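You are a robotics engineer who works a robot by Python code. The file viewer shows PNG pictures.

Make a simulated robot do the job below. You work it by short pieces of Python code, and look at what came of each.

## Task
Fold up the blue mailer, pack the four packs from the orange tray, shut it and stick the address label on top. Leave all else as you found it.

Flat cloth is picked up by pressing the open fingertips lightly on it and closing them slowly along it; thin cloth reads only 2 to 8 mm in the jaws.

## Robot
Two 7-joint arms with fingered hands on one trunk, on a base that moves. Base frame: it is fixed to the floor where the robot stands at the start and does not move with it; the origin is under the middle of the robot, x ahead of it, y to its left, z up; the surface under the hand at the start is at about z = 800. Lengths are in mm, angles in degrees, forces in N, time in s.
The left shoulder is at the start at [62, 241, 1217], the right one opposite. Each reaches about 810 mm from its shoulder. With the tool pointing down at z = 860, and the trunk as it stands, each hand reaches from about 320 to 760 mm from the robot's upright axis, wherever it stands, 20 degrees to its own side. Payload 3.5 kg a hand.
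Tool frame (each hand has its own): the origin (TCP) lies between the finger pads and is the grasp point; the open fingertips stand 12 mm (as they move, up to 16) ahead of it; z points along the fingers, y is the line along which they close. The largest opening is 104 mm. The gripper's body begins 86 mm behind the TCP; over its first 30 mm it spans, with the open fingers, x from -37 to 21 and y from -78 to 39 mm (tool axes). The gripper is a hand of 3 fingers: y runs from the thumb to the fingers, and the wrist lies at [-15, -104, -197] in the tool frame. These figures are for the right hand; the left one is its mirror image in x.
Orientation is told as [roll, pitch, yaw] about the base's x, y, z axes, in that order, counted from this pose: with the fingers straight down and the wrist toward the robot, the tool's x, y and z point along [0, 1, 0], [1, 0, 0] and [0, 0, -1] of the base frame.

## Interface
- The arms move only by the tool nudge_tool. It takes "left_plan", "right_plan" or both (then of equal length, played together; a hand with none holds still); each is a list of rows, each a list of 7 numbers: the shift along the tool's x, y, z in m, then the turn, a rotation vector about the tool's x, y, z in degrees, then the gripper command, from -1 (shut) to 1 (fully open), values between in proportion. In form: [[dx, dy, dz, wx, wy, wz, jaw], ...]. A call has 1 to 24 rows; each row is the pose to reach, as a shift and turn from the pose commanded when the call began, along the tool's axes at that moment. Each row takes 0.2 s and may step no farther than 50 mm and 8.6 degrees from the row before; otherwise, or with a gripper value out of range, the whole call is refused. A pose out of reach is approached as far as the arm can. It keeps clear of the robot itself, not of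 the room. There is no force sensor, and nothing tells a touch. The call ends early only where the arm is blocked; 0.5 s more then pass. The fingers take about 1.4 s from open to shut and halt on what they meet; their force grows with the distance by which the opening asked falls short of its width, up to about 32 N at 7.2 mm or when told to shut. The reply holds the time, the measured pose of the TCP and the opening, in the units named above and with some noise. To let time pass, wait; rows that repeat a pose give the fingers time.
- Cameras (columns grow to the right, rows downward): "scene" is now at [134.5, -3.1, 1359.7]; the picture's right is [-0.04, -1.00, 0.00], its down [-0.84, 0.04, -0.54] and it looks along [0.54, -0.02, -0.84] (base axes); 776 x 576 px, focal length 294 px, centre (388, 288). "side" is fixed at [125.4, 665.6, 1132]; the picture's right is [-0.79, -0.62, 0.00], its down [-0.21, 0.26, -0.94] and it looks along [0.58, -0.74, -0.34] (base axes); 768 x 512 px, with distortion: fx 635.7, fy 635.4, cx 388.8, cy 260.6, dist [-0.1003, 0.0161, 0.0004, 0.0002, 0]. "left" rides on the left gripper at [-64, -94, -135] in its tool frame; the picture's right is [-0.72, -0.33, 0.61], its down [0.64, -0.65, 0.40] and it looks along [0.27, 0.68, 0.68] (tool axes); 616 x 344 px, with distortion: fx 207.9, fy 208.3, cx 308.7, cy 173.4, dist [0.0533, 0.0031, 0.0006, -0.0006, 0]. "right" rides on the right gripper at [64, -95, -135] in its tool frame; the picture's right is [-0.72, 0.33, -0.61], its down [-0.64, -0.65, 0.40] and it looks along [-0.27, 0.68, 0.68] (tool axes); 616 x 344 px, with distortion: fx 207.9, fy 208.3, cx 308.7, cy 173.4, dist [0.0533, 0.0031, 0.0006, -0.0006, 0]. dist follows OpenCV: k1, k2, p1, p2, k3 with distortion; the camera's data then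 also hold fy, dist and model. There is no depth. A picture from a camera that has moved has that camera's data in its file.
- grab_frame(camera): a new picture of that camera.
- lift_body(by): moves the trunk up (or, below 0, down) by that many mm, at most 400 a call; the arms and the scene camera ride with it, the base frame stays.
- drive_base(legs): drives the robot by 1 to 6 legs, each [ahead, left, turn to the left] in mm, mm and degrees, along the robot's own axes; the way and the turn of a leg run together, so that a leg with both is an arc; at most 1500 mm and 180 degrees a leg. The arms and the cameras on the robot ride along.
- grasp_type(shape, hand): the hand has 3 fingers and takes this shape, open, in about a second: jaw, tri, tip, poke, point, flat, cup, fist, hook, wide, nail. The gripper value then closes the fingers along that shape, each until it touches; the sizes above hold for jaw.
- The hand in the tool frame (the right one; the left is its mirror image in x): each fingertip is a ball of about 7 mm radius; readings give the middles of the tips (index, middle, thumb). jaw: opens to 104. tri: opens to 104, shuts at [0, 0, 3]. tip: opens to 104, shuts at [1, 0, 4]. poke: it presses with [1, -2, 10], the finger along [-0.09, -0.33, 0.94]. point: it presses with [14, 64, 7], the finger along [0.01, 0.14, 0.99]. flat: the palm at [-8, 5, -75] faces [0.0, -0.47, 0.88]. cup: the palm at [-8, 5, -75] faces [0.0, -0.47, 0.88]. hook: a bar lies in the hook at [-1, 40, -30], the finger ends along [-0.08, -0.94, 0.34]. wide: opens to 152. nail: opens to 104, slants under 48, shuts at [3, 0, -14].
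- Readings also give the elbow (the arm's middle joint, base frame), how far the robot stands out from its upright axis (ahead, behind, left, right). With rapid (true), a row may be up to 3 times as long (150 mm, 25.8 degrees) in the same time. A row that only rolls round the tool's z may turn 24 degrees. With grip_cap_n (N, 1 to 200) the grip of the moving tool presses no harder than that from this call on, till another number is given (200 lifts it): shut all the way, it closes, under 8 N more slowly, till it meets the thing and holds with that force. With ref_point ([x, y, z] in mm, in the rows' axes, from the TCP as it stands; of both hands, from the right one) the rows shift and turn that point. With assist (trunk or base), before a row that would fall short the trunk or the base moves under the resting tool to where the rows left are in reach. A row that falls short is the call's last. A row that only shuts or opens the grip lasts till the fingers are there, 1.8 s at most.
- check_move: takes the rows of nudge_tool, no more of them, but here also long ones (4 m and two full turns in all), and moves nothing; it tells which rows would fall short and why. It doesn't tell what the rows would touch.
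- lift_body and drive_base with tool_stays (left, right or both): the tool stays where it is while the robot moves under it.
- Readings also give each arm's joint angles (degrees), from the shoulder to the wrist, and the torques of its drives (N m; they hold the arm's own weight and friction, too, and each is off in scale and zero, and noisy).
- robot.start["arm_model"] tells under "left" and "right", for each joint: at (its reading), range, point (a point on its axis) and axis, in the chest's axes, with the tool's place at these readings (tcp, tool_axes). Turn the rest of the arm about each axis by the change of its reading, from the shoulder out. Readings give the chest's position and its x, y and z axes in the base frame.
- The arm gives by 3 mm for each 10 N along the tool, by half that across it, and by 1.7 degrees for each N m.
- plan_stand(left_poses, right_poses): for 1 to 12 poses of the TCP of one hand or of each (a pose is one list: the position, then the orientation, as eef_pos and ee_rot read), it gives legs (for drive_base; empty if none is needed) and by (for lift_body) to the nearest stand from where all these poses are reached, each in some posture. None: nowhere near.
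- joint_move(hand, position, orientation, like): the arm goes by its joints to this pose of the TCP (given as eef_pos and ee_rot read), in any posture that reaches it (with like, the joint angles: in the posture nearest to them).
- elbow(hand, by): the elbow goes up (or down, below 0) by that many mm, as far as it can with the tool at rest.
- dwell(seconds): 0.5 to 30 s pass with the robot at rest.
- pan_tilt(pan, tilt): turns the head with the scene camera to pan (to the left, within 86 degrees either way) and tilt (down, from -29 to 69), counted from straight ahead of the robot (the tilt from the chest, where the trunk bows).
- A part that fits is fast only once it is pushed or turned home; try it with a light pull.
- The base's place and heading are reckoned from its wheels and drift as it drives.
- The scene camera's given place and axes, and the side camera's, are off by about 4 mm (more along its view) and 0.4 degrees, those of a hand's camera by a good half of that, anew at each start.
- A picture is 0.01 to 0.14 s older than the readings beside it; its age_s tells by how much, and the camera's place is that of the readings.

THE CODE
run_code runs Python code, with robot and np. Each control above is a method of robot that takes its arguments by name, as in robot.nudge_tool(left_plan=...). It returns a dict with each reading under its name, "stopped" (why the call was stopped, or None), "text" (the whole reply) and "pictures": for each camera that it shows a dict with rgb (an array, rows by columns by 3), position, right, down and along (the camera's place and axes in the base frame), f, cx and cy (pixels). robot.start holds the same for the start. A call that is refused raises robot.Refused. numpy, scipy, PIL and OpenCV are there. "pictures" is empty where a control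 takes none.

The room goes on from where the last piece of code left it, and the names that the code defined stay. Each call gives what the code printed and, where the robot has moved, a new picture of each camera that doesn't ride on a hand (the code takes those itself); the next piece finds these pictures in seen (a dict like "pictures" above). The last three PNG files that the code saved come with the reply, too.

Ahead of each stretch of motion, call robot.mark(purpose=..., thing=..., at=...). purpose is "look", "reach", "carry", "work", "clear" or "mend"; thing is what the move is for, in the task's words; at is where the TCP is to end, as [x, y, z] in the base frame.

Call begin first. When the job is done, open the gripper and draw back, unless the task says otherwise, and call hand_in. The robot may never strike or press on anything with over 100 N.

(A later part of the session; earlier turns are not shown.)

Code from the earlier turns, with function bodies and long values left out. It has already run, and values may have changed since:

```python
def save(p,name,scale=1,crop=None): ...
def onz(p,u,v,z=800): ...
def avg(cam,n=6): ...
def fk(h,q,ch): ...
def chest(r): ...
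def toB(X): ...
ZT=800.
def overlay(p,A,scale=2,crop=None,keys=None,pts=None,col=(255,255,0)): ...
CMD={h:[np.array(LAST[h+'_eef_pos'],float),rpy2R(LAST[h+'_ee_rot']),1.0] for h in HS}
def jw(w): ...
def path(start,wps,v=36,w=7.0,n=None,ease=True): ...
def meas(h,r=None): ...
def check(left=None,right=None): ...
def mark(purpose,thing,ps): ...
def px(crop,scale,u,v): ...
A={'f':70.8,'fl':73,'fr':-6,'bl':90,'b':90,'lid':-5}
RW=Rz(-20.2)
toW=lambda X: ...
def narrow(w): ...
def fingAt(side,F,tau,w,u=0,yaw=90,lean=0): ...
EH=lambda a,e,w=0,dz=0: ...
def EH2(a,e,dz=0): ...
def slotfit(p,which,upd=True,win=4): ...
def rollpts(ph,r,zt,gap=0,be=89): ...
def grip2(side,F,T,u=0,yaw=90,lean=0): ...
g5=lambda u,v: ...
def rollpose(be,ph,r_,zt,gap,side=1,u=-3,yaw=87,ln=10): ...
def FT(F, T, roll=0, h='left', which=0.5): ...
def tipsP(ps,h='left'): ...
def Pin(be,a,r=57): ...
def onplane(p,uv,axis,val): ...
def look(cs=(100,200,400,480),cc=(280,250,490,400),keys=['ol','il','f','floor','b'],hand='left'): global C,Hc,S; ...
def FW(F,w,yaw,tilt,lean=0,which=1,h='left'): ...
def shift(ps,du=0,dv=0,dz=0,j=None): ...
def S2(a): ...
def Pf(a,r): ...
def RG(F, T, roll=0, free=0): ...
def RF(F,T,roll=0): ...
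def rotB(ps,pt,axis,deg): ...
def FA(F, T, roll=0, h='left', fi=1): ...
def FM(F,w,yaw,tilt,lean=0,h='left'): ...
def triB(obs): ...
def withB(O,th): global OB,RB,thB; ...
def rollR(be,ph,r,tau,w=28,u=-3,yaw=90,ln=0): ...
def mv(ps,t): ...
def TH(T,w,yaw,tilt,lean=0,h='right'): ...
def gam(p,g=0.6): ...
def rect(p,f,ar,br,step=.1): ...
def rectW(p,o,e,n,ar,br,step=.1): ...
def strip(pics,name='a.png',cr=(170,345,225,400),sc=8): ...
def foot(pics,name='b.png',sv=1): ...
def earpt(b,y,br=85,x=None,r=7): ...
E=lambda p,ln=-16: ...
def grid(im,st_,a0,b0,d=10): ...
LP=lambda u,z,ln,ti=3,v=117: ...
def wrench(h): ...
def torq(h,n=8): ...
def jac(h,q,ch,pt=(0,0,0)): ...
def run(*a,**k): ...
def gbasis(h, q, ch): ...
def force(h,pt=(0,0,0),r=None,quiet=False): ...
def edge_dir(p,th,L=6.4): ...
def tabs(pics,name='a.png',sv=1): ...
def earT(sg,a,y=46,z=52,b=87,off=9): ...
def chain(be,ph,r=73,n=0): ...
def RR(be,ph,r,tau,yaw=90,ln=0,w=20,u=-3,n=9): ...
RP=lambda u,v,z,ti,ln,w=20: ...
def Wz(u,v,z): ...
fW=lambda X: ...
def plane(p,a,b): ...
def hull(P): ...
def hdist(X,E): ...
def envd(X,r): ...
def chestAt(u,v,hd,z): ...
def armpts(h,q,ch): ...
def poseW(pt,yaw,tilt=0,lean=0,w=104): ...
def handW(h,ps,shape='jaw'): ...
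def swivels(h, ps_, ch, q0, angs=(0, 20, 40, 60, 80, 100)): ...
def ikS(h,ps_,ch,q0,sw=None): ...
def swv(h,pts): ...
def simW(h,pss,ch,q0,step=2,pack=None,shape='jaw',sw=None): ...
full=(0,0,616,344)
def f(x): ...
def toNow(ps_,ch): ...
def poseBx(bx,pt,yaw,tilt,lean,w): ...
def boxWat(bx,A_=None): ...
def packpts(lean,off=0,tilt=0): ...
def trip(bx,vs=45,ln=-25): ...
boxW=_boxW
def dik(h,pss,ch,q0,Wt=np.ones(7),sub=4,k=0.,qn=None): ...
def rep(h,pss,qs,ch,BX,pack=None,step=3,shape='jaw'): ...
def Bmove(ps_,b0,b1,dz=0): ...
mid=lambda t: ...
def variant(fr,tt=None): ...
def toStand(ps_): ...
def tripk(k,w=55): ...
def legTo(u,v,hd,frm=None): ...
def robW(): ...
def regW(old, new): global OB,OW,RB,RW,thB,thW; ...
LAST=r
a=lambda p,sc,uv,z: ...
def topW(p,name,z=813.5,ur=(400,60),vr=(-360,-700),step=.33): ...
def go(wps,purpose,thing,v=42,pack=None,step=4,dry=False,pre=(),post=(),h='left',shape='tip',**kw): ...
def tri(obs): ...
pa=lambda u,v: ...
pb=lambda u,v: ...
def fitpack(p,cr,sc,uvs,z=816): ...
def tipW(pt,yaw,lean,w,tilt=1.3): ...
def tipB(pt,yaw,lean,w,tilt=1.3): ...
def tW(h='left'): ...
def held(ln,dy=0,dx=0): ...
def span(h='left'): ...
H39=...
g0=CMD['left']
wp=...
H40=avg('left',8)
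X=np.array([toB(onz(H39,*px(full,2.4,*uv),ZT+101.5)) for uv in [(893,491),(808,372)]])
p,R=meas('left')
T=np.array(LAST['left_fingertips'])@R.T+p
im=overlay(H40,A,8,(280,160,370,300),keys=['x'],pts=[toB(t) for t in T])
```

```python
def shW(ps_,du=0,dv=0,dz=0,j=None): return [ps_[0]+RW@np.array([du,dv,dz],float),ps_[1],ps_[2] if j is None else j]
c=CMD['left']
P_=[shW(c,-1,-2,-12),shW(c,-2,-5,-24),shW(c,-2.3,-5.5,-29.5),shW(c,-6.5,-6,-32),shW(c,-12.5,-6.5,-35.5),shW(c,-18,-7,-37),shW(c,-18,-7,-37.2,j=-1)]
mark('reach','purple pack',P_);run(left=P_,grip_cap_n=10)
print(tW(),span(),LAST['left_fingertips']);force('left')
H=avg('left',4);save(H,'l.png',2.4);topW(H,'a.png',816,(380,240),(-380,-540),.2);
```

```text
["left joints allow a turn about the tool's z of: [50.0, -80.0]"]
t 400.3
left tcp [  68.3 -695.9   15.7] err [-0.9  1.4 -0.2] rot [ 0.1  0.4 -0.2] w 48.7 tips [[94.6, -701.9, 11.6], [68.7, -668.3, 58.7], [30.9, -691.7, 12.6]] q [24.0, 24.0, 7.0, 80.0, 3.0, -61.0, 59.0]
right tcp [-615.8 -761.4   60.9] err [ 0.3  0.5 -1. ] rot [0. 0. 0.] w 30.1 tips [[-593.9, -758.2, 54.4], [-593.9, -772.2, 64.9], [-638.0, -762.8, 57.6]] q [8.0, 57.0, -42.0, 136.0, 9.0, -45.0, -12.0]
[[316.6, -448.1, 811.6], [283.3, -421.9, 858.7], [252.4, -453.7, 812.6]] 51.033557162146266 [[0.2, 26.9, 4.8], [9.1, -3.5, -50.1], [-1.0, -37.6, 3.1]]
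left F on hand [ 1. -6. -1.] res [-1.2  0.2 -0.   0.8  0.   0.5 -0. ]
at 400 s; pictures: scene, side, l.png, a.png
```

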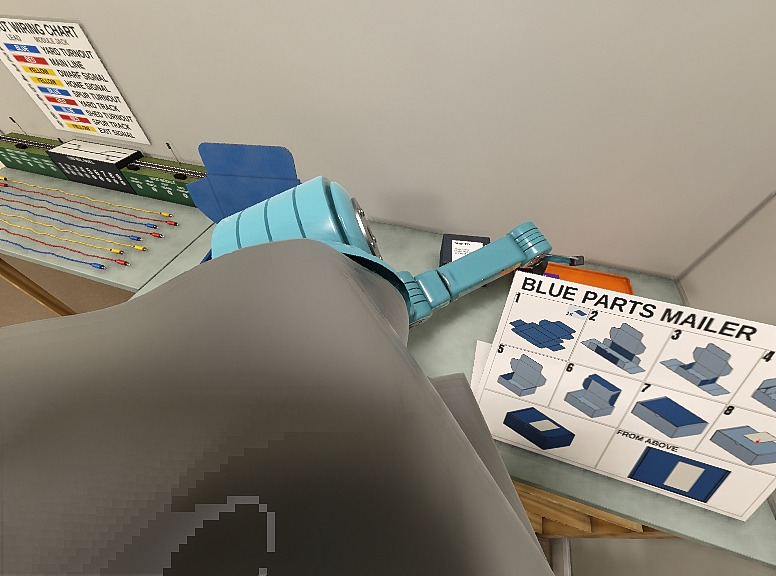

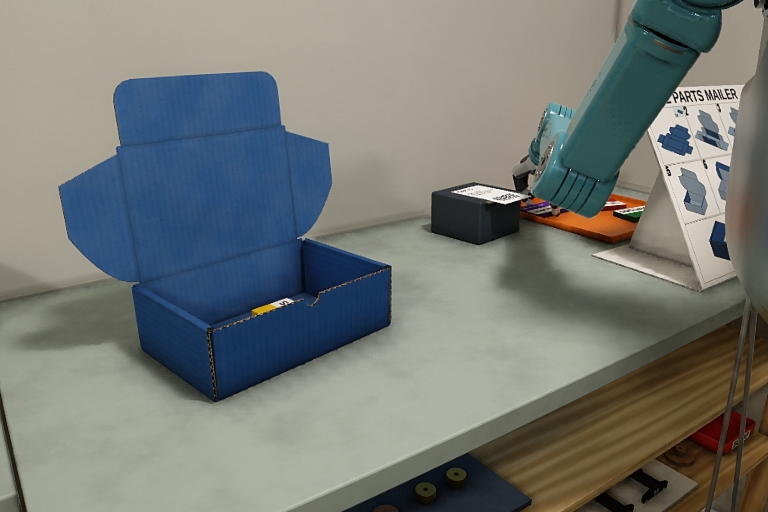

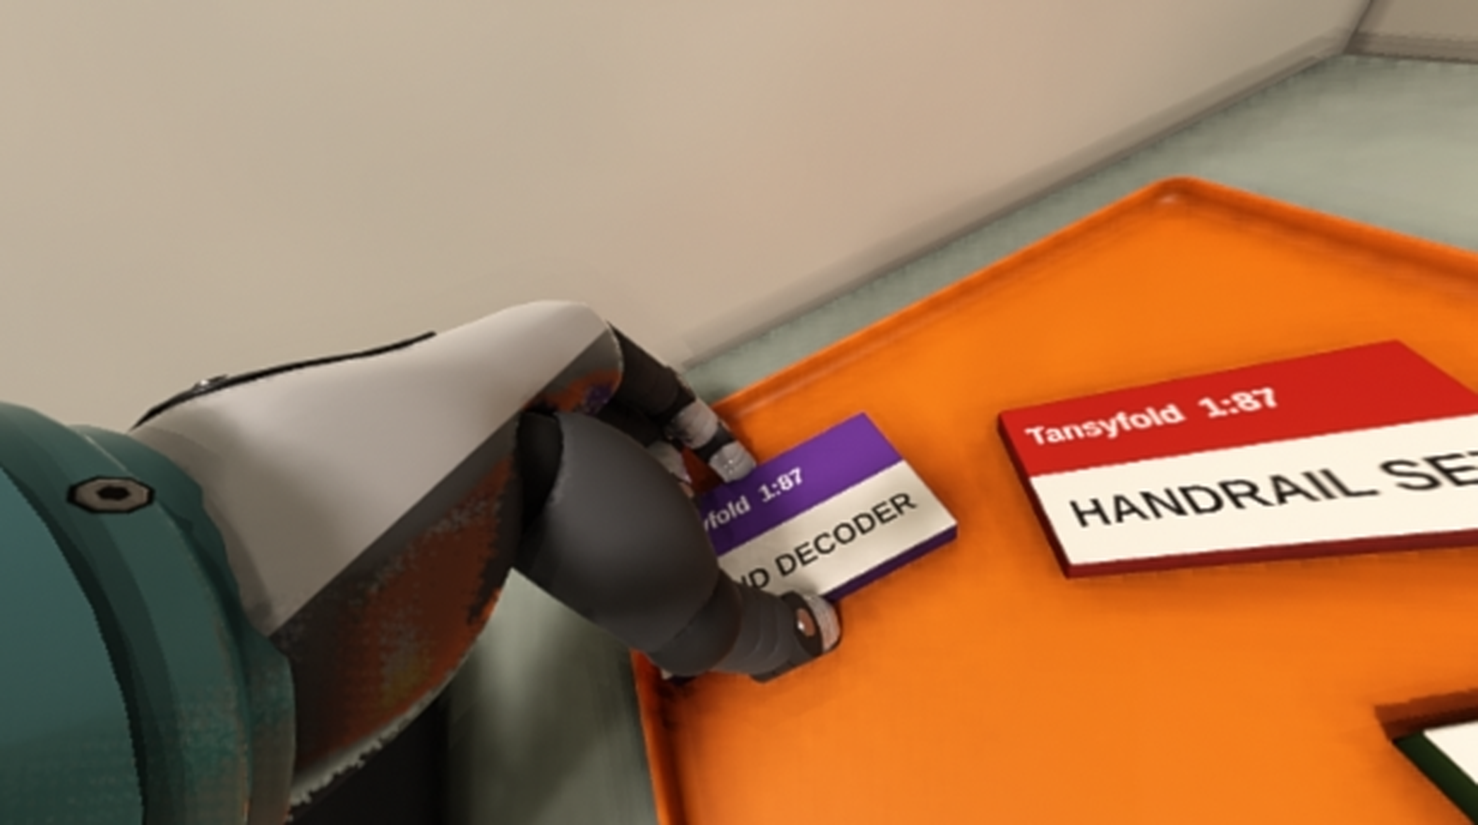

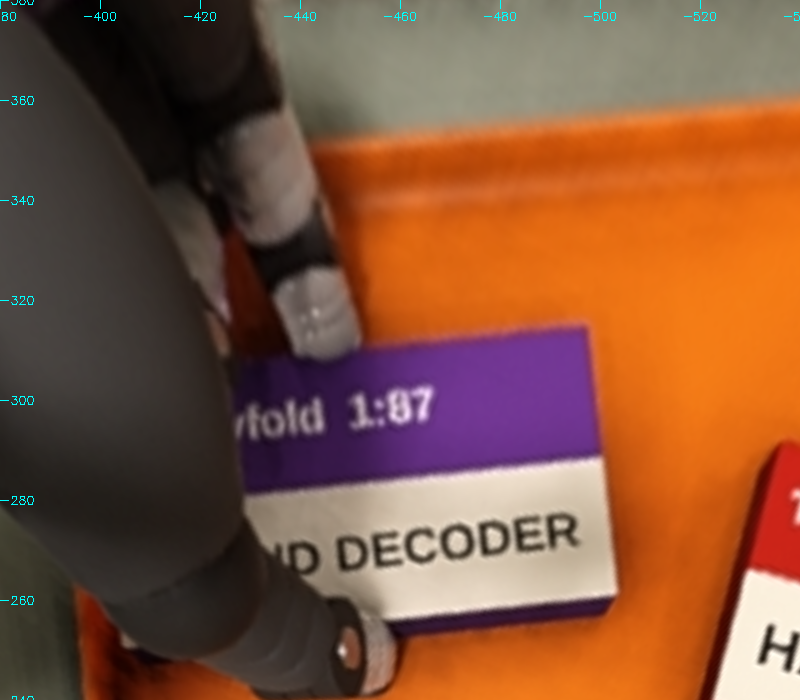

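```python
pk=held(-22,-5);g0=CMD['left']
gp=tipB((8,45,12.3),90,-22,0)
wp=[shW(g0,0,0,30),tipW([272,-425,890],4,-22,0),tipW([205,-280,922],0,-22,0),tipB((0,-215,110),8,-22,0),tipB((-8,-110,108),45,-22,0),tipB((2,32,100),88,-22,0),shift(gp,-1,0,55),shift(gp,0,0,18),gp]
go(wp,'carry','purple pack',v=44,pack=pk,step=2,dry=True);
```

```text
0 [ 291 -450  837] [ 25  25   7  83   4 -65  59] e 0 sw 23 arm board 43 hand disp 40
2 [ 265 -412  899] [ 19  29  12 101  10 -78  57] e 0 sw 26 arm board 44 hand disp 39
4 [ 230 -337  920] [  3  31  25 117  19 -82  54] e 0 sw 32 arm board 77 hand disp 29
6 [ 196 -255  925] [-13  27  42 128  28 -81  49] e 0 sw 37 arm box 111 hand disp 34
8 [ 164 -168  922] [-26  18  57 134  35 -78  44] e 0 sw 41 arm disp 140 hand disp 31
10 [134 -80 917] [-35   9  70 134  44 -72  38] e 0 sw 48 arm box 159 hand box 83
12 [111 -10 913] [-40   2  78 131  51 -67  33] e 0 sw 53 arm box 160 hand box 45
14 [ 95  35 912] [-40  -2  82 131  46 -67  38] e 0 sw 53 arm box 163 hand box 22
16 [ 84  68 912] [-37  -5  85 132  37 -71  48] e 0 sw 50 arm box 166 hand box 21
18 [ 73 103 911] [-34  -6  87 132  28 -75  56] e 0 sw 47 arm box 166 hand box 20
20 [ 61 146 910] [-32  -5  90 129  21 -79  64] e 0 sw 44 arm box 162 hand box 19
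22 [ 53 192 908] [-30  -1  93 123  14 -84  71] e 0 sw 41 arm box 152 hand box 26
24 [ 48 235 904] [-28   4  95 116   6 -88  78] e 0 sw 37 arm box 137 hand box 31
26 [ 51 255 837] [-24   4  91 103  -1 -77  83] e 0 sw 36 arm box 78 hand box 19
27 [ 51 255 815] [-23   3  90 100  -3 -73  84] e 0 sw 36 arm box 59 hand box 17
left 28 ['every row is in reach']
at 400 s; pictures: scene, side
```

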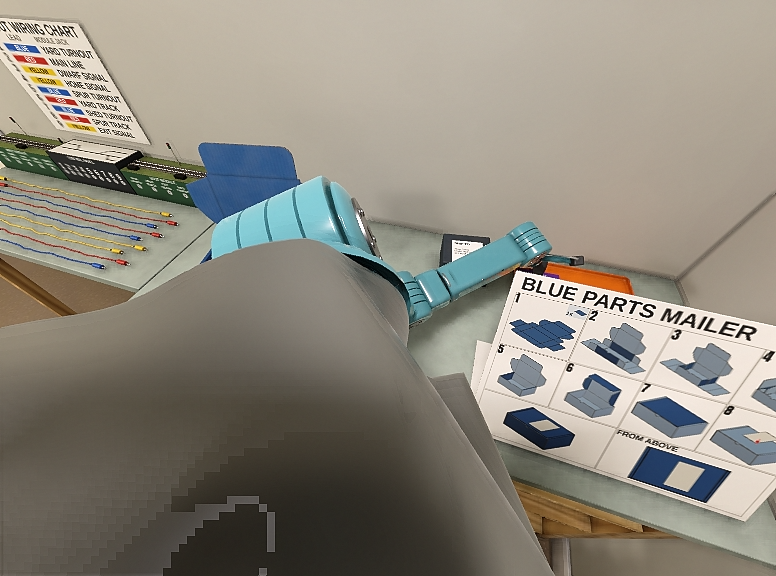

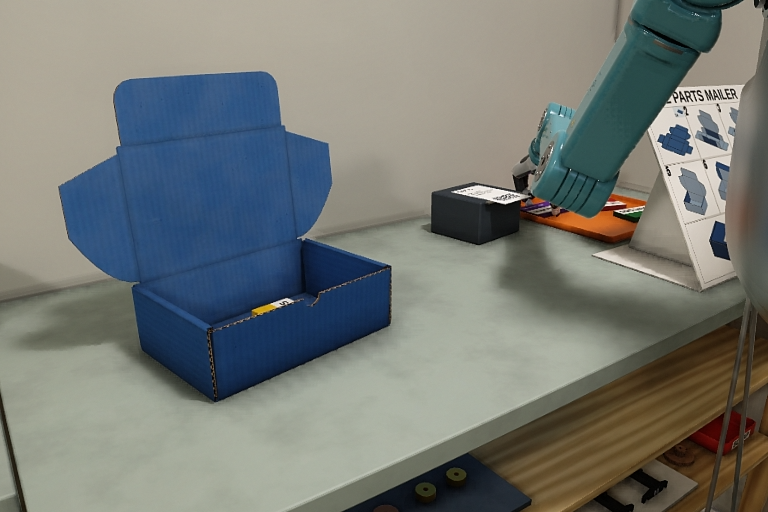

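```python
top=tipB((6,43,98),90,-22,0)
P_=path(CMD['left'],wp[:5]+[top],v=47,w=7.8);print(len(P_))
mark('carry','purple pack',[gp]);run(left=P_,quiet=True)
H=avg('left',3);save(overlay(H,A,2),'a.png');print(span())
if span()>46:
    go([shift(gp,0,0,25),gp],'carry','purple pack',v=32,pack=pk,step=99,post=[shift(gp,j=jw(70))])
    force('left');H=avg('left',3);save(H,'l.png',2)
```

```text
25
["left joints allow a turn about the tool's z of: [70.0, -90.0]"]
49.14319595933784
0 [ 50 254 887] [-41   6  84 110  11 -84  97] e 0 sw 55 arm box 128 hand box 25
4 [ 51 255 815] [-37   5  79 100   4 -73 100] e 0 sw 55 arm box 60 hand box 13
["left joints allow a turn about the tool's z of: [360.0, -140.0]"]
t 408.6
left tcp [ 7.4 45.6 15.8] err [0.6 0.7 0.4] rot [-0.  -0.3 -0.3] w 75.3 tips [[9.5, 88.3, 12.7], [-18.8, 41.5, 56.8], [9.3, -4.3, 13.1]] q [-37.0, 4.0, 79.0, 100.0, 4.0, -73.0, 99.0]
right tcp [-615.6 -761.6   60.8] err [ 0.6  0.3 -1.1] rot [ 0.1  0.  -0.1] w 30.1 tips [[-593.6, -758.4, 54.3], [-593.7, -772.4, 64.8], [-637.8, -762.9, 57.5]] q [8.0, 57.0, -42.0, 136.0, 9.0, -45.0, -12.0]
left F on hand [ 2.  4. -0.] res [ 0.7  0.7  0.5 -0.4 -0.1 -0.4 -0.2]
at 409 s; pictures: scene, side, a.png, l.png
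```

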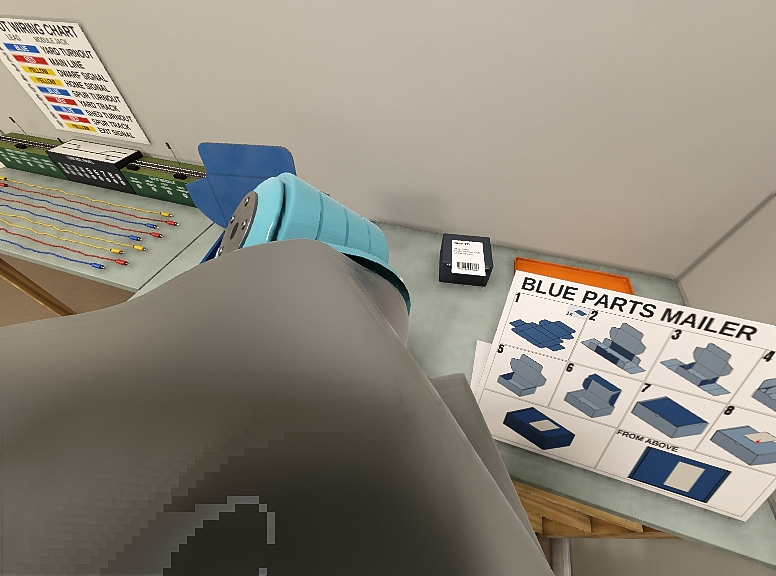

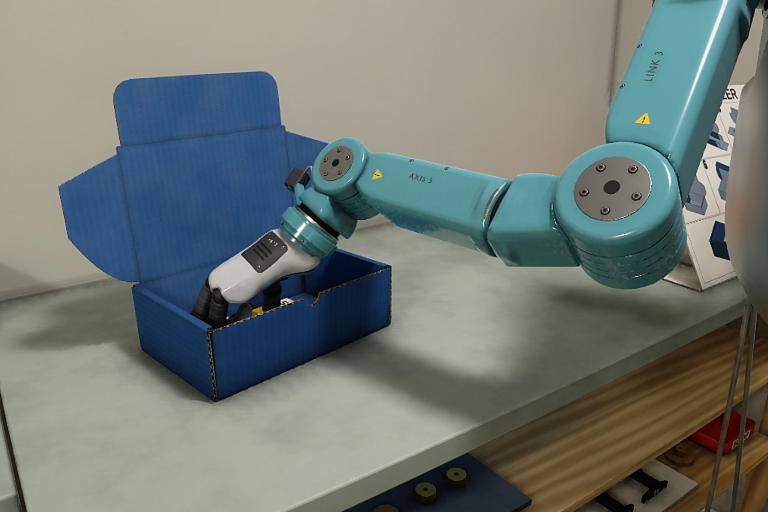

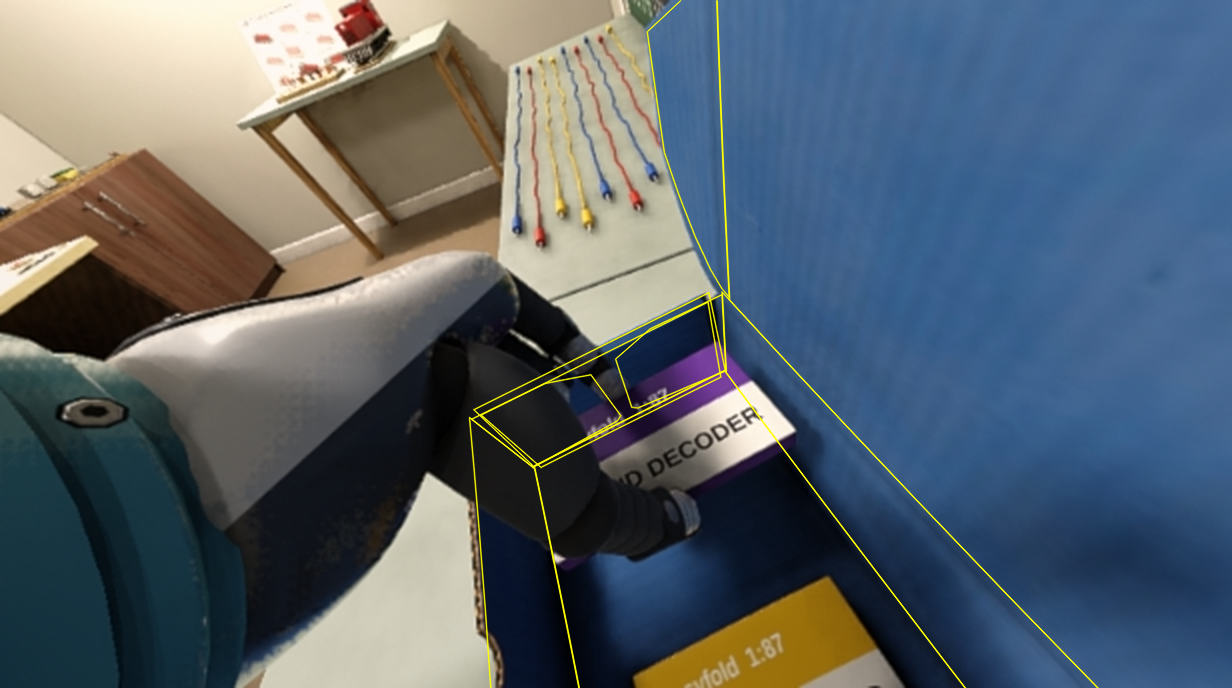

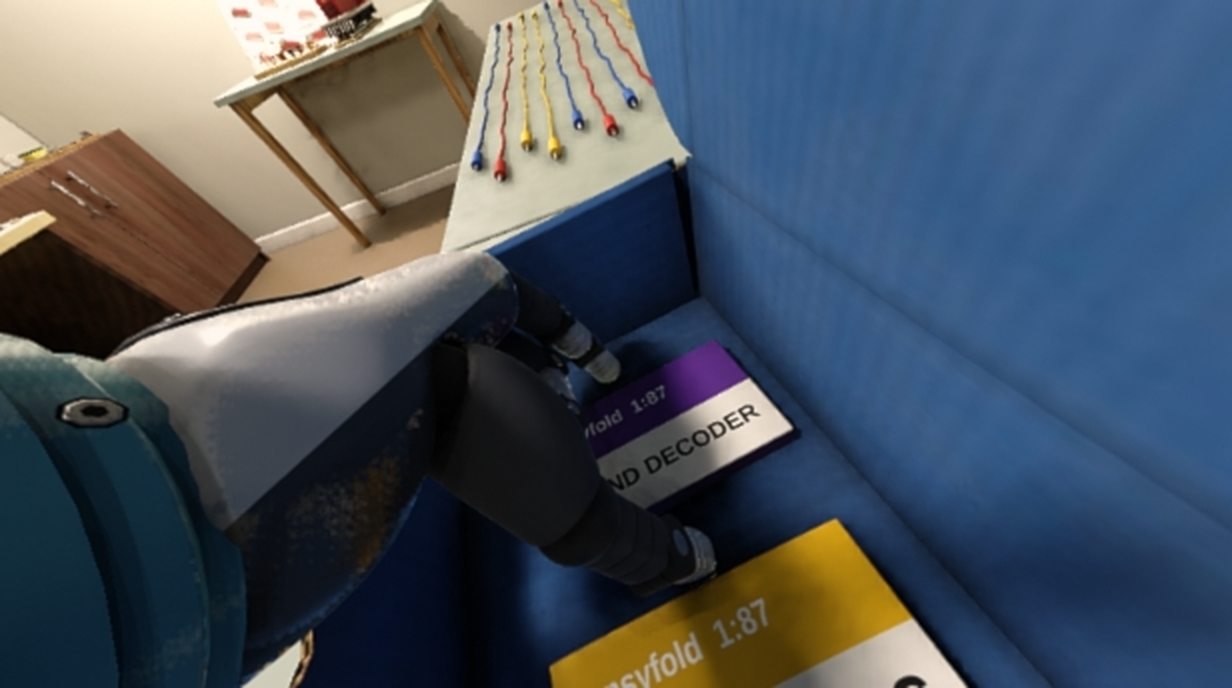

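```python
X=fitpack(H40,full,2.4,[(1114,662),(1038,498),(1417,450)]);c=(X[0]+X[2])/2;d=X[1]-X[2];print(c.round(1),np.degrees(np.arctan2(d[1],d[0]))-90)
g0=CMD['left']
def back(g0,y,ln,w=72): return [shift(g0,-1,0,45,j=jw(w)),tipB((2,30,100),87,-22,w),tipB((-8,-110,108),45,-22,w),tipB((0,-215,110),8,-24,w),tipW([205,-290,922],-5,ln,w)]
for ln,y in [(-25,-14),(-33,-14)]:
    wp=back(g0,y,ln)+[tipW([245,-500,895],y,ln,72),tipW([254,-568,850],y,ln,72),tipW([256,-574,812],y,ln,72)]
    P_=path(g0,wp,v=45);qs=dik('left',P_,chest(LAST),LAST['left_joint angles'],sub=2);rep('left',P_[18:],qs[18:],chest(LAST),boxW(),step=2,shape='tip')
```

```text
[[240.3, -521.5], [293.0, -536.5], [266.7, -632.2]] [np.float64(54.8), np.float64(99.3)]
[ 253.5 -576.9] -15.366696442516158
0 [ 167 -171  922] [-44  29  55 132  41 -61  58] e 0 sw 64 arm disp 150 hand disp 36
2 [ 197 -261  925] [-31  43  41 126  38 -64  63] e 0 sw 61 arm box 123 hand disp 36
4 [ 219 -345  923] [-13  53  21 117  35 -64  69] e 0 sw 62 arm board 94 hand disp 34
6 [ 235 -431  912] [ 13  52  -3 105  32 -64  69] e 0 sw 57 arm board 68 hand disp 59
8 [ 247 -511  894] [ 31  42 -15  89  28 -62  63] e 0 sw 48 arm board 44 hand disp 88
10 [ 256 -570  838] [ 40  31 -22  68  22 -51  60] e 0 sw 42 arm board 20 hand disp 73
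11 [ 256 -573  815] [ 41  30 -22  63  21 -47  59] e 0 sw 41 arm board 19 hand disp 62
0 [ 167 -171  921] [-45  27  56 130  46 -56  55] e 0 sw 64 arm disp 147 hand disp 36
2 [ 197 -261  925] [-32  39  43 124  43 -57  59] e 0 sw 60 arm box 124 hand disp 36
4 [ 219 -345  923] [-15  47  26 116  39 -57  64] e 0 sw 58 arm box 106 hand disp 34
6 [ 235 -430  912] [  7  48   5 104  35 -57  65] e 0 sw 54 arm board 79 hand disp 54
8 [ 247 -511  894] [ 26  41  -9  89  32 -55  60] e 0 sw 45 arm board 54 hand disp 77
10 [ 256 -570  838] [ 36  31 -16  68  26 -44  56] e 0 sw 39 arm board 32 hand disp 58
11 [ 256 -572  815] [ 37  29 -16  63  27 -40  55] e 0 sw 38 arm board 31 hand disp 42
at 409 s; pictures: none, as the robot has not moved
```

```python
wp=back(g0,-15,-31)+[tipW([243,-500,895],-15,-31,72),tipW([254,-570,850],-15,-31,72)]
P_=path(g0,wp,v=47,w=7.8);print(len(P_))
qs=dik('left',P_,chest(LAST),LAST['left_joint angles'],sub=2);rep('left',P_,qs,chest(LAST),boxW(),step=3,shape='tip')
mark('reach','red pack',P_);run(left=P_)
def clr(h='left',shape='tip'):
    q=np.array(LAST[h+'_joint angles']);p,R=meas(h);rep(h,[[p,R,CMD[h][2]]],[q],chest(LAST),boxW(),shape=shape)
clr();print(tW());H41=avg('left',6);save(H41,'l.png',2.4);topW(H41,'a.png',816,(320,100),(-490,-690),.25);
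```

```text
28
0 [ 50 255 837] [-38   5  80 104   6 -77  99] e 0 sw 55 arm box 83 hand box 13
3 [ 51 210 907] [-45   1  84 120  17 -80  90] e 0 sw 59 arm box 155 hand box 64
6 [ 64 135 910] [-49  -4  79 130  25 -71  79] e 0 sw 64 arm box 164 hand box 20
9 [ 82  72 912] [-54  -3  75 132  36 -59  65] e 0 sw 70 arm box 166 hand box 23
12 [102  16 913] [-60   4  70 129  51 -48  49] e 0 sw 77 arm box 160 hand box 31
15 [136 -82 917] [-54  15  64 132  50 -52  50] e 0 sw 72 arm box 153 hand box 79
18 [ 183 -217  923] [-38  34  50 128  43 -59  59] e 0 sw 61 arm box 139 hand disp 35
21 [ 219 -347  922] [-14  49  24 116  38 -58  65] e 0 sw 59 arm board 106 hand disp 34
24 [ 240 -476  903] [ 19  46  -5  97  33 -57  63] e 0 sw 50 arm board 64 hand disp 77
27 [ 254 -568  853] [ 37  32 -17  71  27 -48  57] e 0 sw 40 arm board 31 hand disp 71
["left joints allow a turn about the tool's z of: [30.0, -70.0]"]
t 415.1
left tcp [   7.1 -801.5   52.8] err [ 1.9  1.9 -0. ] rot [ 0.1 -0.  -0.1] w 71.3 tips [[43.6, -823.7, 49.9], [18.6, -771.4, 88.6], [-32.3, -781.8, 49.1]] q [36.0, 29.0, -10.0, 71.0, 25.0, -50.0, 51.0]
right tcp [-615.4 -761.7   60.8] err [ 0.8  0.2 -1.1] rot [-0.   0.   0.1] w 30.1 tips [[-593.4, -758.4, 54.3], [-593.5, -772.4, 64.8], [-637.6, -763.1, 57.5]] q [8.0, 57.0, -42.0, 136.0, 9.0, -45.0, -12.0]
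0 [ 256 -566  853] [ 36  29 -10  71  25 -50  51] e 0 sw 33 arm board 27 hand disp 70
[[296.5, -578.7, 849.9], [259.6, -534.0, 888.6], [212.8, -556.4, 849.1]]
at 415 s; pictures: scene, side, l.png, a.png
```

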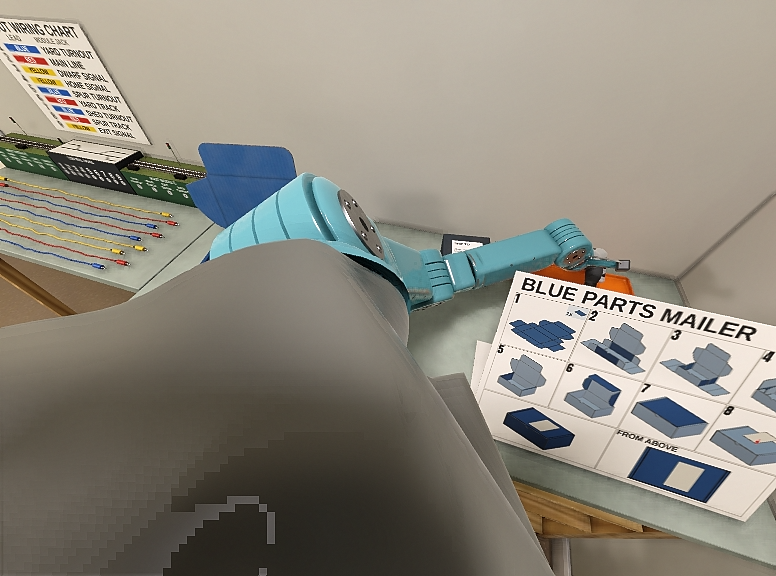

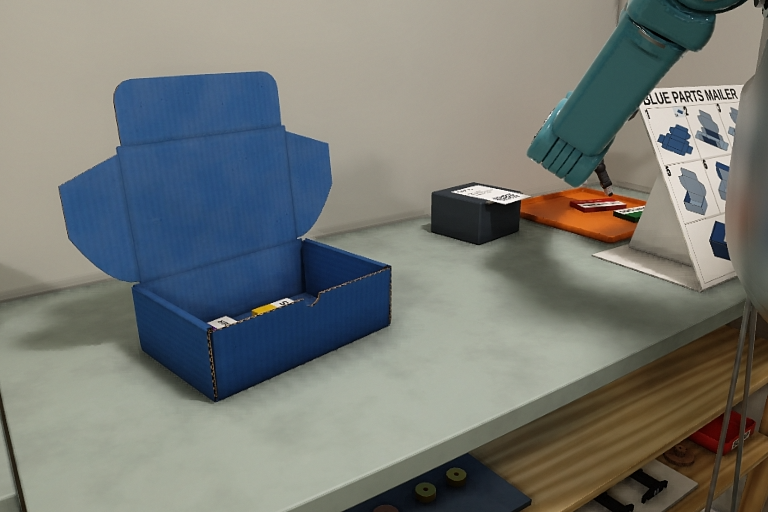

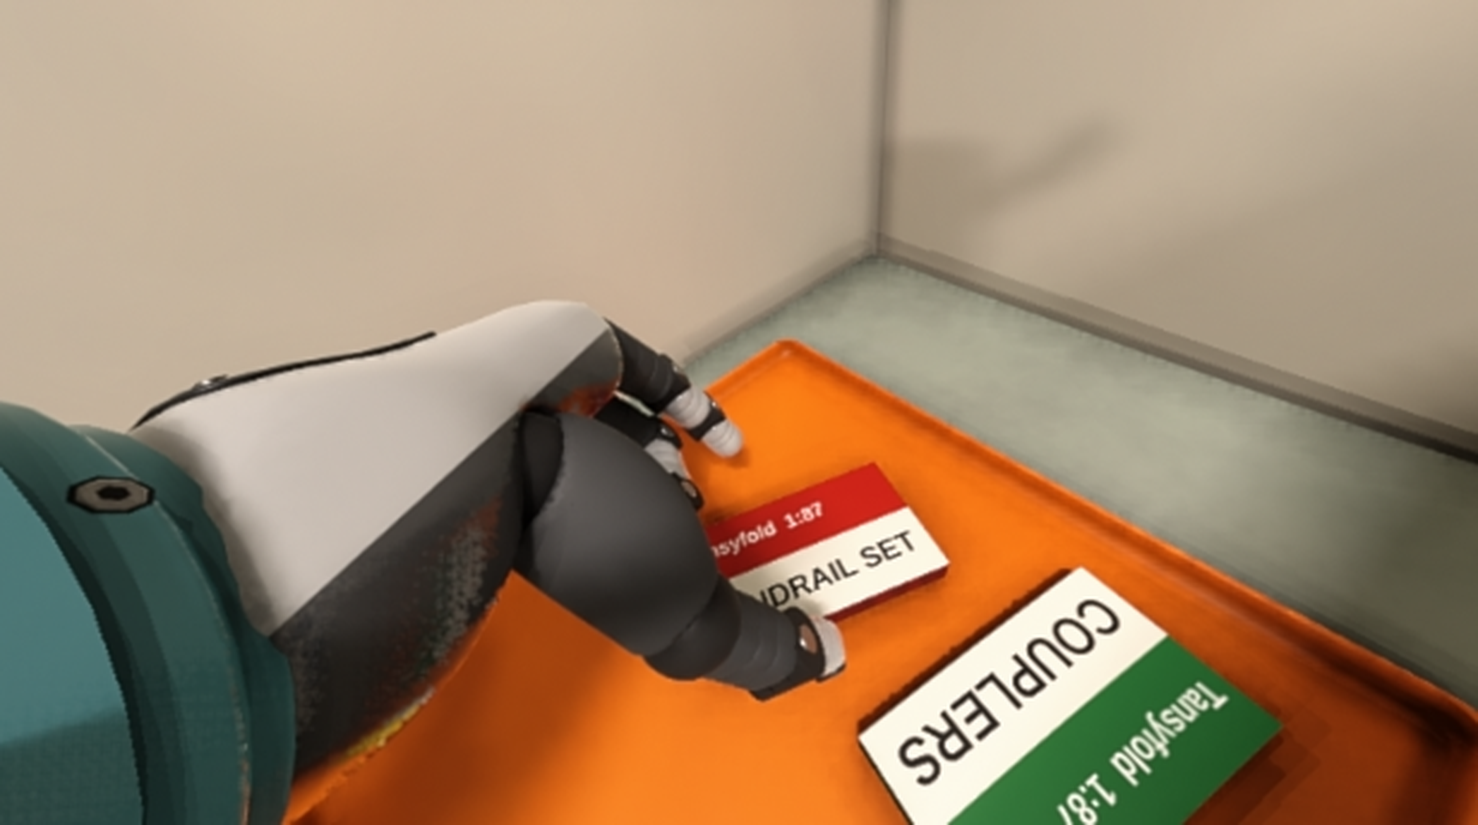

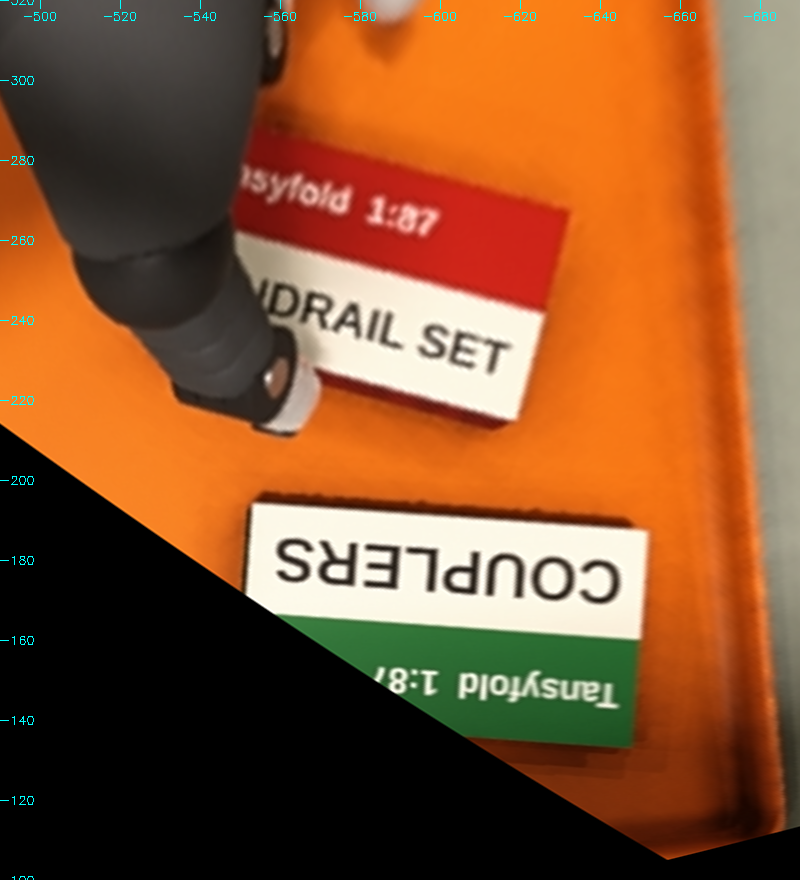

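```python
g=tipW([254.5,-577,812.2],-14.5,-31,72)
go([shift(g,0,0,18),g],'reach','red pack',v=24,step=99,post=[shift(g,j=-1)],grip_cap_n=10)
print(tW(),span(),LAST['left_fingertips']);clr()
H=avg('left',3);save(H,'l.png',2)
pk=held(-31,-5,-2);g0=CMD['left']
gp=tipB((11,45,23),90,-31,0);top=tipB((8,43,98),90,-31,0)
wp=[shW(g0,0,3,30),tipW([245,-505,893],-13,-31,0),tipW([208,-290,922],-4,-31,0),tipB((0,-215,110),8,-31,0),tipB((-8,-110,108),45,-31,0),top]
go(wp+[shift(gp,0,0,25),gp],'carry','red pack',v=46,pack=pk,step=3,dry=True);
```

```text
0 [ 255 -573  844] [ 37  27 -11  69  24 -49  52] e 0 sw 32 arm board 22 hand disp 66
3 [ 255 -575  815] [ 37  26 -11  63  23 -43  51] e 0 sw 32 arm board 21 hand disp 49
["left joints allow a turn about the tool's z of: [20.0, -70.0]"]
t 418.0
left tcp [   4.  -808.9   16.8] err [0.1 1.5 1.8] rot [-0.1  0.2  0. ] w 49.1 tips [[29.3, -825.2, 14.1], [17.7, -777.1, 57.0], [-27.5, -795.5, 14.2]] q [37.0, 26.0, -11.0, 63.0, 23.0, -43.0, 50.0]
right tcp [-615.7 -761.4   60.9] err [ 0.4  0.5 -1. ] rot [-0.   0.   0.1] w 30.1 tips [[-593.8, -758.2, 54.4], [-593.8, -772.1, 64.9], [-637.9, -762.8, 57.6]] q [8.0, 57.0, -42.0, 136.0, 9.0, -45.0, -12.0]
[[283.1, -583.5, 814.1], [260.2, -539.7, 857.0], [220.7, -568.6, 814.2]] 50.626359634708706 [[-0.2, 30.0, 4.0], [8.6, -2.2, -52.3], [-1.9, -34.1, 3.3]]
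0 [ 255 -574  817] [ 37  26 -11  63  23 -43  50] e 1 sw 32 arm board 22 hand disp 47
0 [ 255 -574  837] [ 37  27 -11  67  23 -47  51] e 0 sw 32 arm board 21 hand disp 62
3 [ 241 -476  903] [ 19  39   1  97  29 -62  58] e 0 sw 41 arm board 55 hand disp 78
6 [ 223 -351  922] [ -9  43  25 115  36 -63  61] e 0 sw 51 arm box 101 hand disp 31
9 [ 188 -226  924] [-33  31  49 127  42 -61  55] e 0 sw 56 arm box 129 hand disp 33
12 [141 -94 917] [-50  13  64 130  54 -51  45] e 0 sw 66 arm box 147 hand disp 78
15 [105   6 913] [-57   2  71 126  64 -44  38] e 0 sw 75 arm box 146 hand box 46
18 [ 86  60 912] [-52  -6  76 128  48 -49  54] e 0 sw 69 arm box 155 hand box 22
21 [ 70 109 911] [-45 -10  81 130  33 -58  68] e 0 sw 61 arm box 158 hand box 20
24 [ 55 186 909] [-41  -8  87 124  23 -65  79] e 0 sw 56 arm box 151 hand box 28
27 [ 50 248 903] [-36  -1  91 115  11 -74  90] e 0 sw 49 arm box 136 hand box 24
30 [ 53 256 826] [-29  -1  86 104   0 -65  96] e 0 sw 45 arm box 58 hand box 13
left 31 ['every row is in reach']
at 418 s; pictures: scene, side, l.png
```

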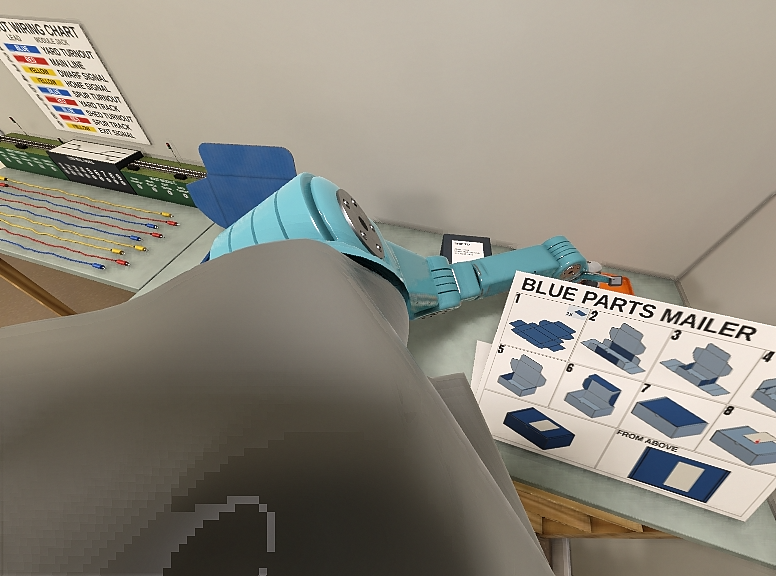

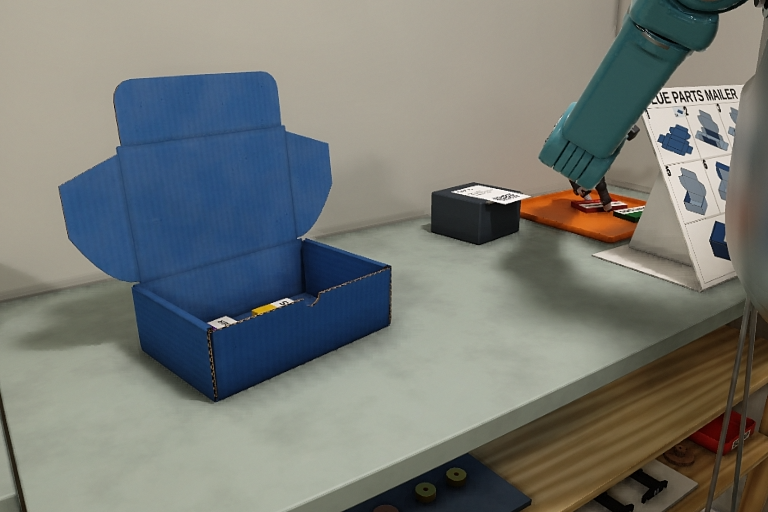

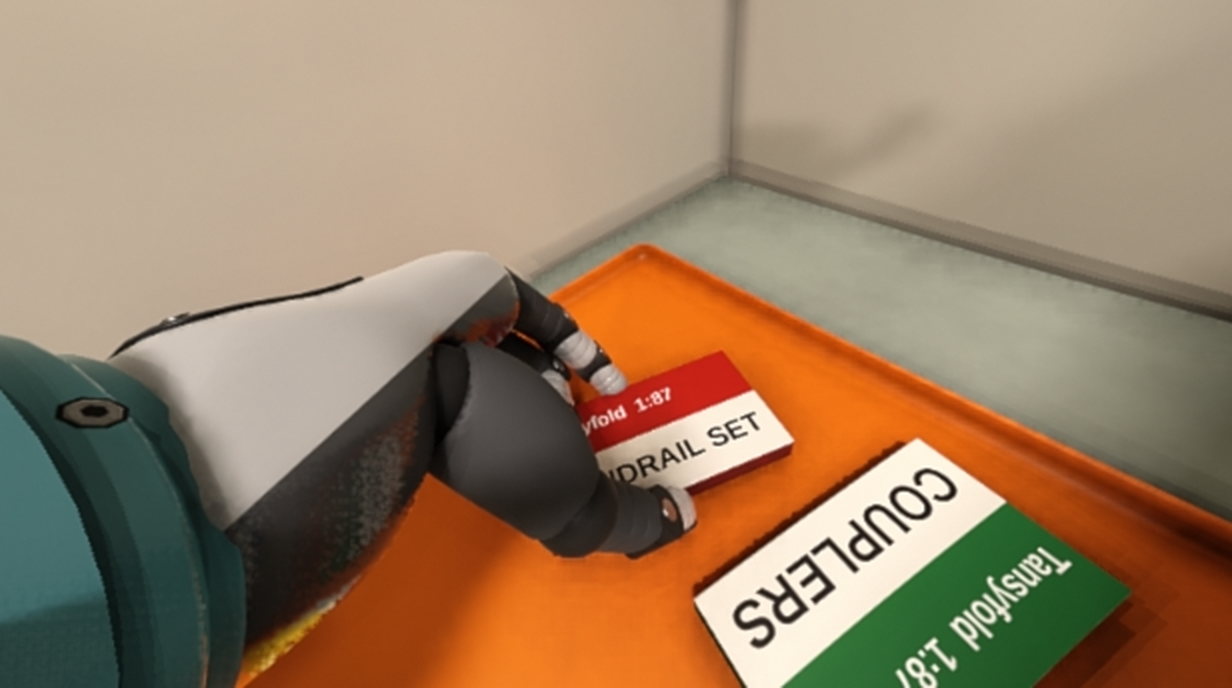

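```python
gp=tipB((10,42,23.4),90,-31,0);top=tipB((8,40,98),90,-31,0)
wp=[shW(g0,0,6,32),tipW([243,-500,892],-8,-31,0),tipW([205,-290,921],12,-31,0),tipB((0,-215,110),28,-31,0),tipB((-7,-110,107),52,-31,0),top]
P_=path(g0,wp,v=47.5,w=8.1);print(len(P_))
rep('left',P_,dik('left',P_,chest(LAST),LAST['left_joint angles'],sub=2),chest(LAST),boxW(),pack=pk,step=2,shape='tip');check(left=P_)
```

```text
24
0 [ 255 -572  838] [ 36  27 -10  68  23 -48  51] e 0 sw 32 arm board 22 hand disp 62
2 [ 245 -507  892] [ 25  34  -3  92  21 -62  61] e 0 sw 36 arm board 35 hand disp 77
4 [ 232 -425  911] [  9  38   8 109  20 -69  70] e 0 sw 40 arm board 47 hand disp 44
6 [ 217 -337  922] [ -8  37  24 122  20 -73  74] e 0 sw 44 arm board 72 hand disp 31
8 [ 194 -253  923] [-23  30  38 132  20 -73  75] e 0 sw 47 arm box 116 hand disp 33
10 [ 165 -166  921] [-36  19  50 138  23 -68  74] e 0 sw 53 arm disp 134 hand disp 30
12 [135 -81 917] [-46   8  60 139  27 -61  72] e 0 sw 61 arm disp 169 hand box 79
14 [108  -4 913] [-52  -1  67 136  33 -53  71] e 0 sw 69 arm box 159 hand box 53
16 [ 86  61 911] [-51  -7  72 134  29 -56  77] e 0 sw 68 arm box 158 hand box 21
18 [ 69 120 909] [-48  -9  77 131  23 -61  84] e 0 sw 64 arm box 156 hand box 19
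20 [ 57 179 906] [-44  -7  81 126  17 -68  91] e 0 sw 60 arm box 147 hand box 27
22 [ 52 236 902] [-41  -1  85 117  10 -75  99] e 0 sw 55 arm box 135 hand box 25
23 [ 51 250 901] [-40   1  86 115   9 -77 101] e 0 sw 54 arm box 132 hand box 23
left 24 ['every row is in reach']
at 418 s; pictures: scene, side
```

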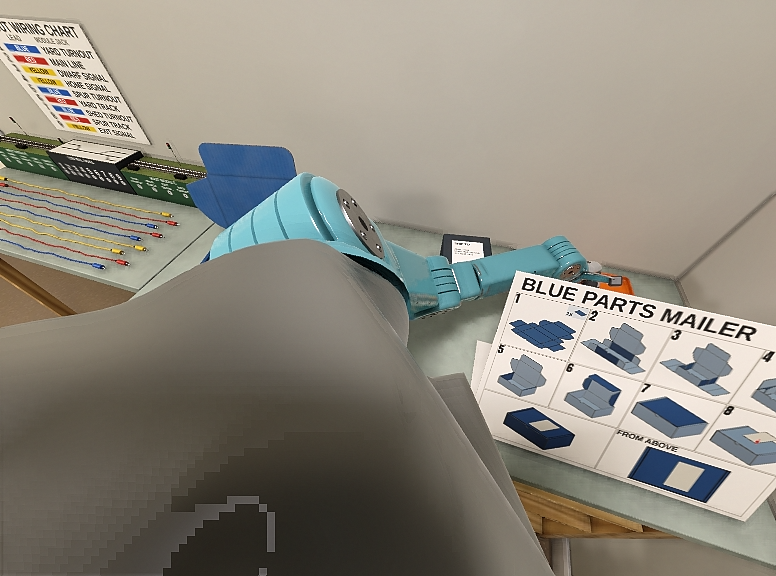

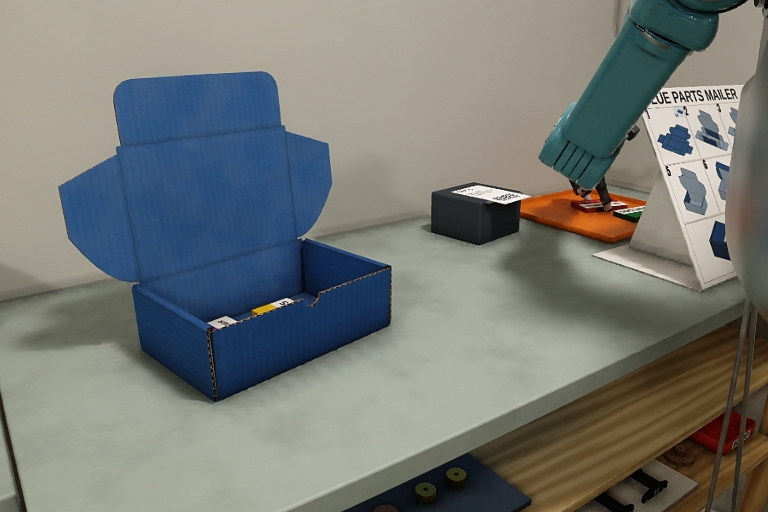

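```python
mark('carry','red pack',[gp]);run(left=P_,quiet=True)
H=avg('left',3);save(H,'a.png',2);print(span())
if span()>46:
    go([shift(gp,0,0,22),gp],'carry','red pack',v=30,pack=pk,step=99,post=[shift(gp,j=jw(70))])
    force('left');H=avg('left',3);save(H,'l.png',2)
```

```text
["left joints allow a turn about the tool's z of: [70.0, -100.0]"]
50.691354558071126
0 [ 52 251 888] [-50   2  77 113  11 -73 113] e 0 sw 68 arm box 120 hand box 22
4 [ 53 253 826] [-45   2  71 104   4 -65 115] e 0 sw 67 arm box 58 hand box 14
["left joints allow a turn about the tool's z of: [350.0, -130.0]"]
t 425.4
left tcp [ 8.6 42.  25.8] err [ 0.3  0.  -0.4] rot [-0.1  0.  -0.1] w 70.2 tips [[11.4, 83.4, 23.5], [-24.7, 38.2, 63.1], [10.4, -2.0, 22.2]] q [-45.0, 2.0, 72.0, 104.0, 4.0, -64.0, 115.0]
right tcp [-615.4 -761.6   60.8] err [ 0.8  0.3 -1.1] rot [-0.   0.   0.1] w 30.1 tips [[-593.5, -758.3, 54.3], [-593.5, -772.3, 64.8], [-637.6, -763.0, 57.5]] q [8.0, 57.0, -42.0, 136.0, 9.0, -45.0, -12.0]
left F on hand [ 1.  3. -5.] res [ 0.9  0.5  1.  -0.2  0.2 -0.5 -0.1]
at 425 s; pictures: scene, side, a.png, l.png
```

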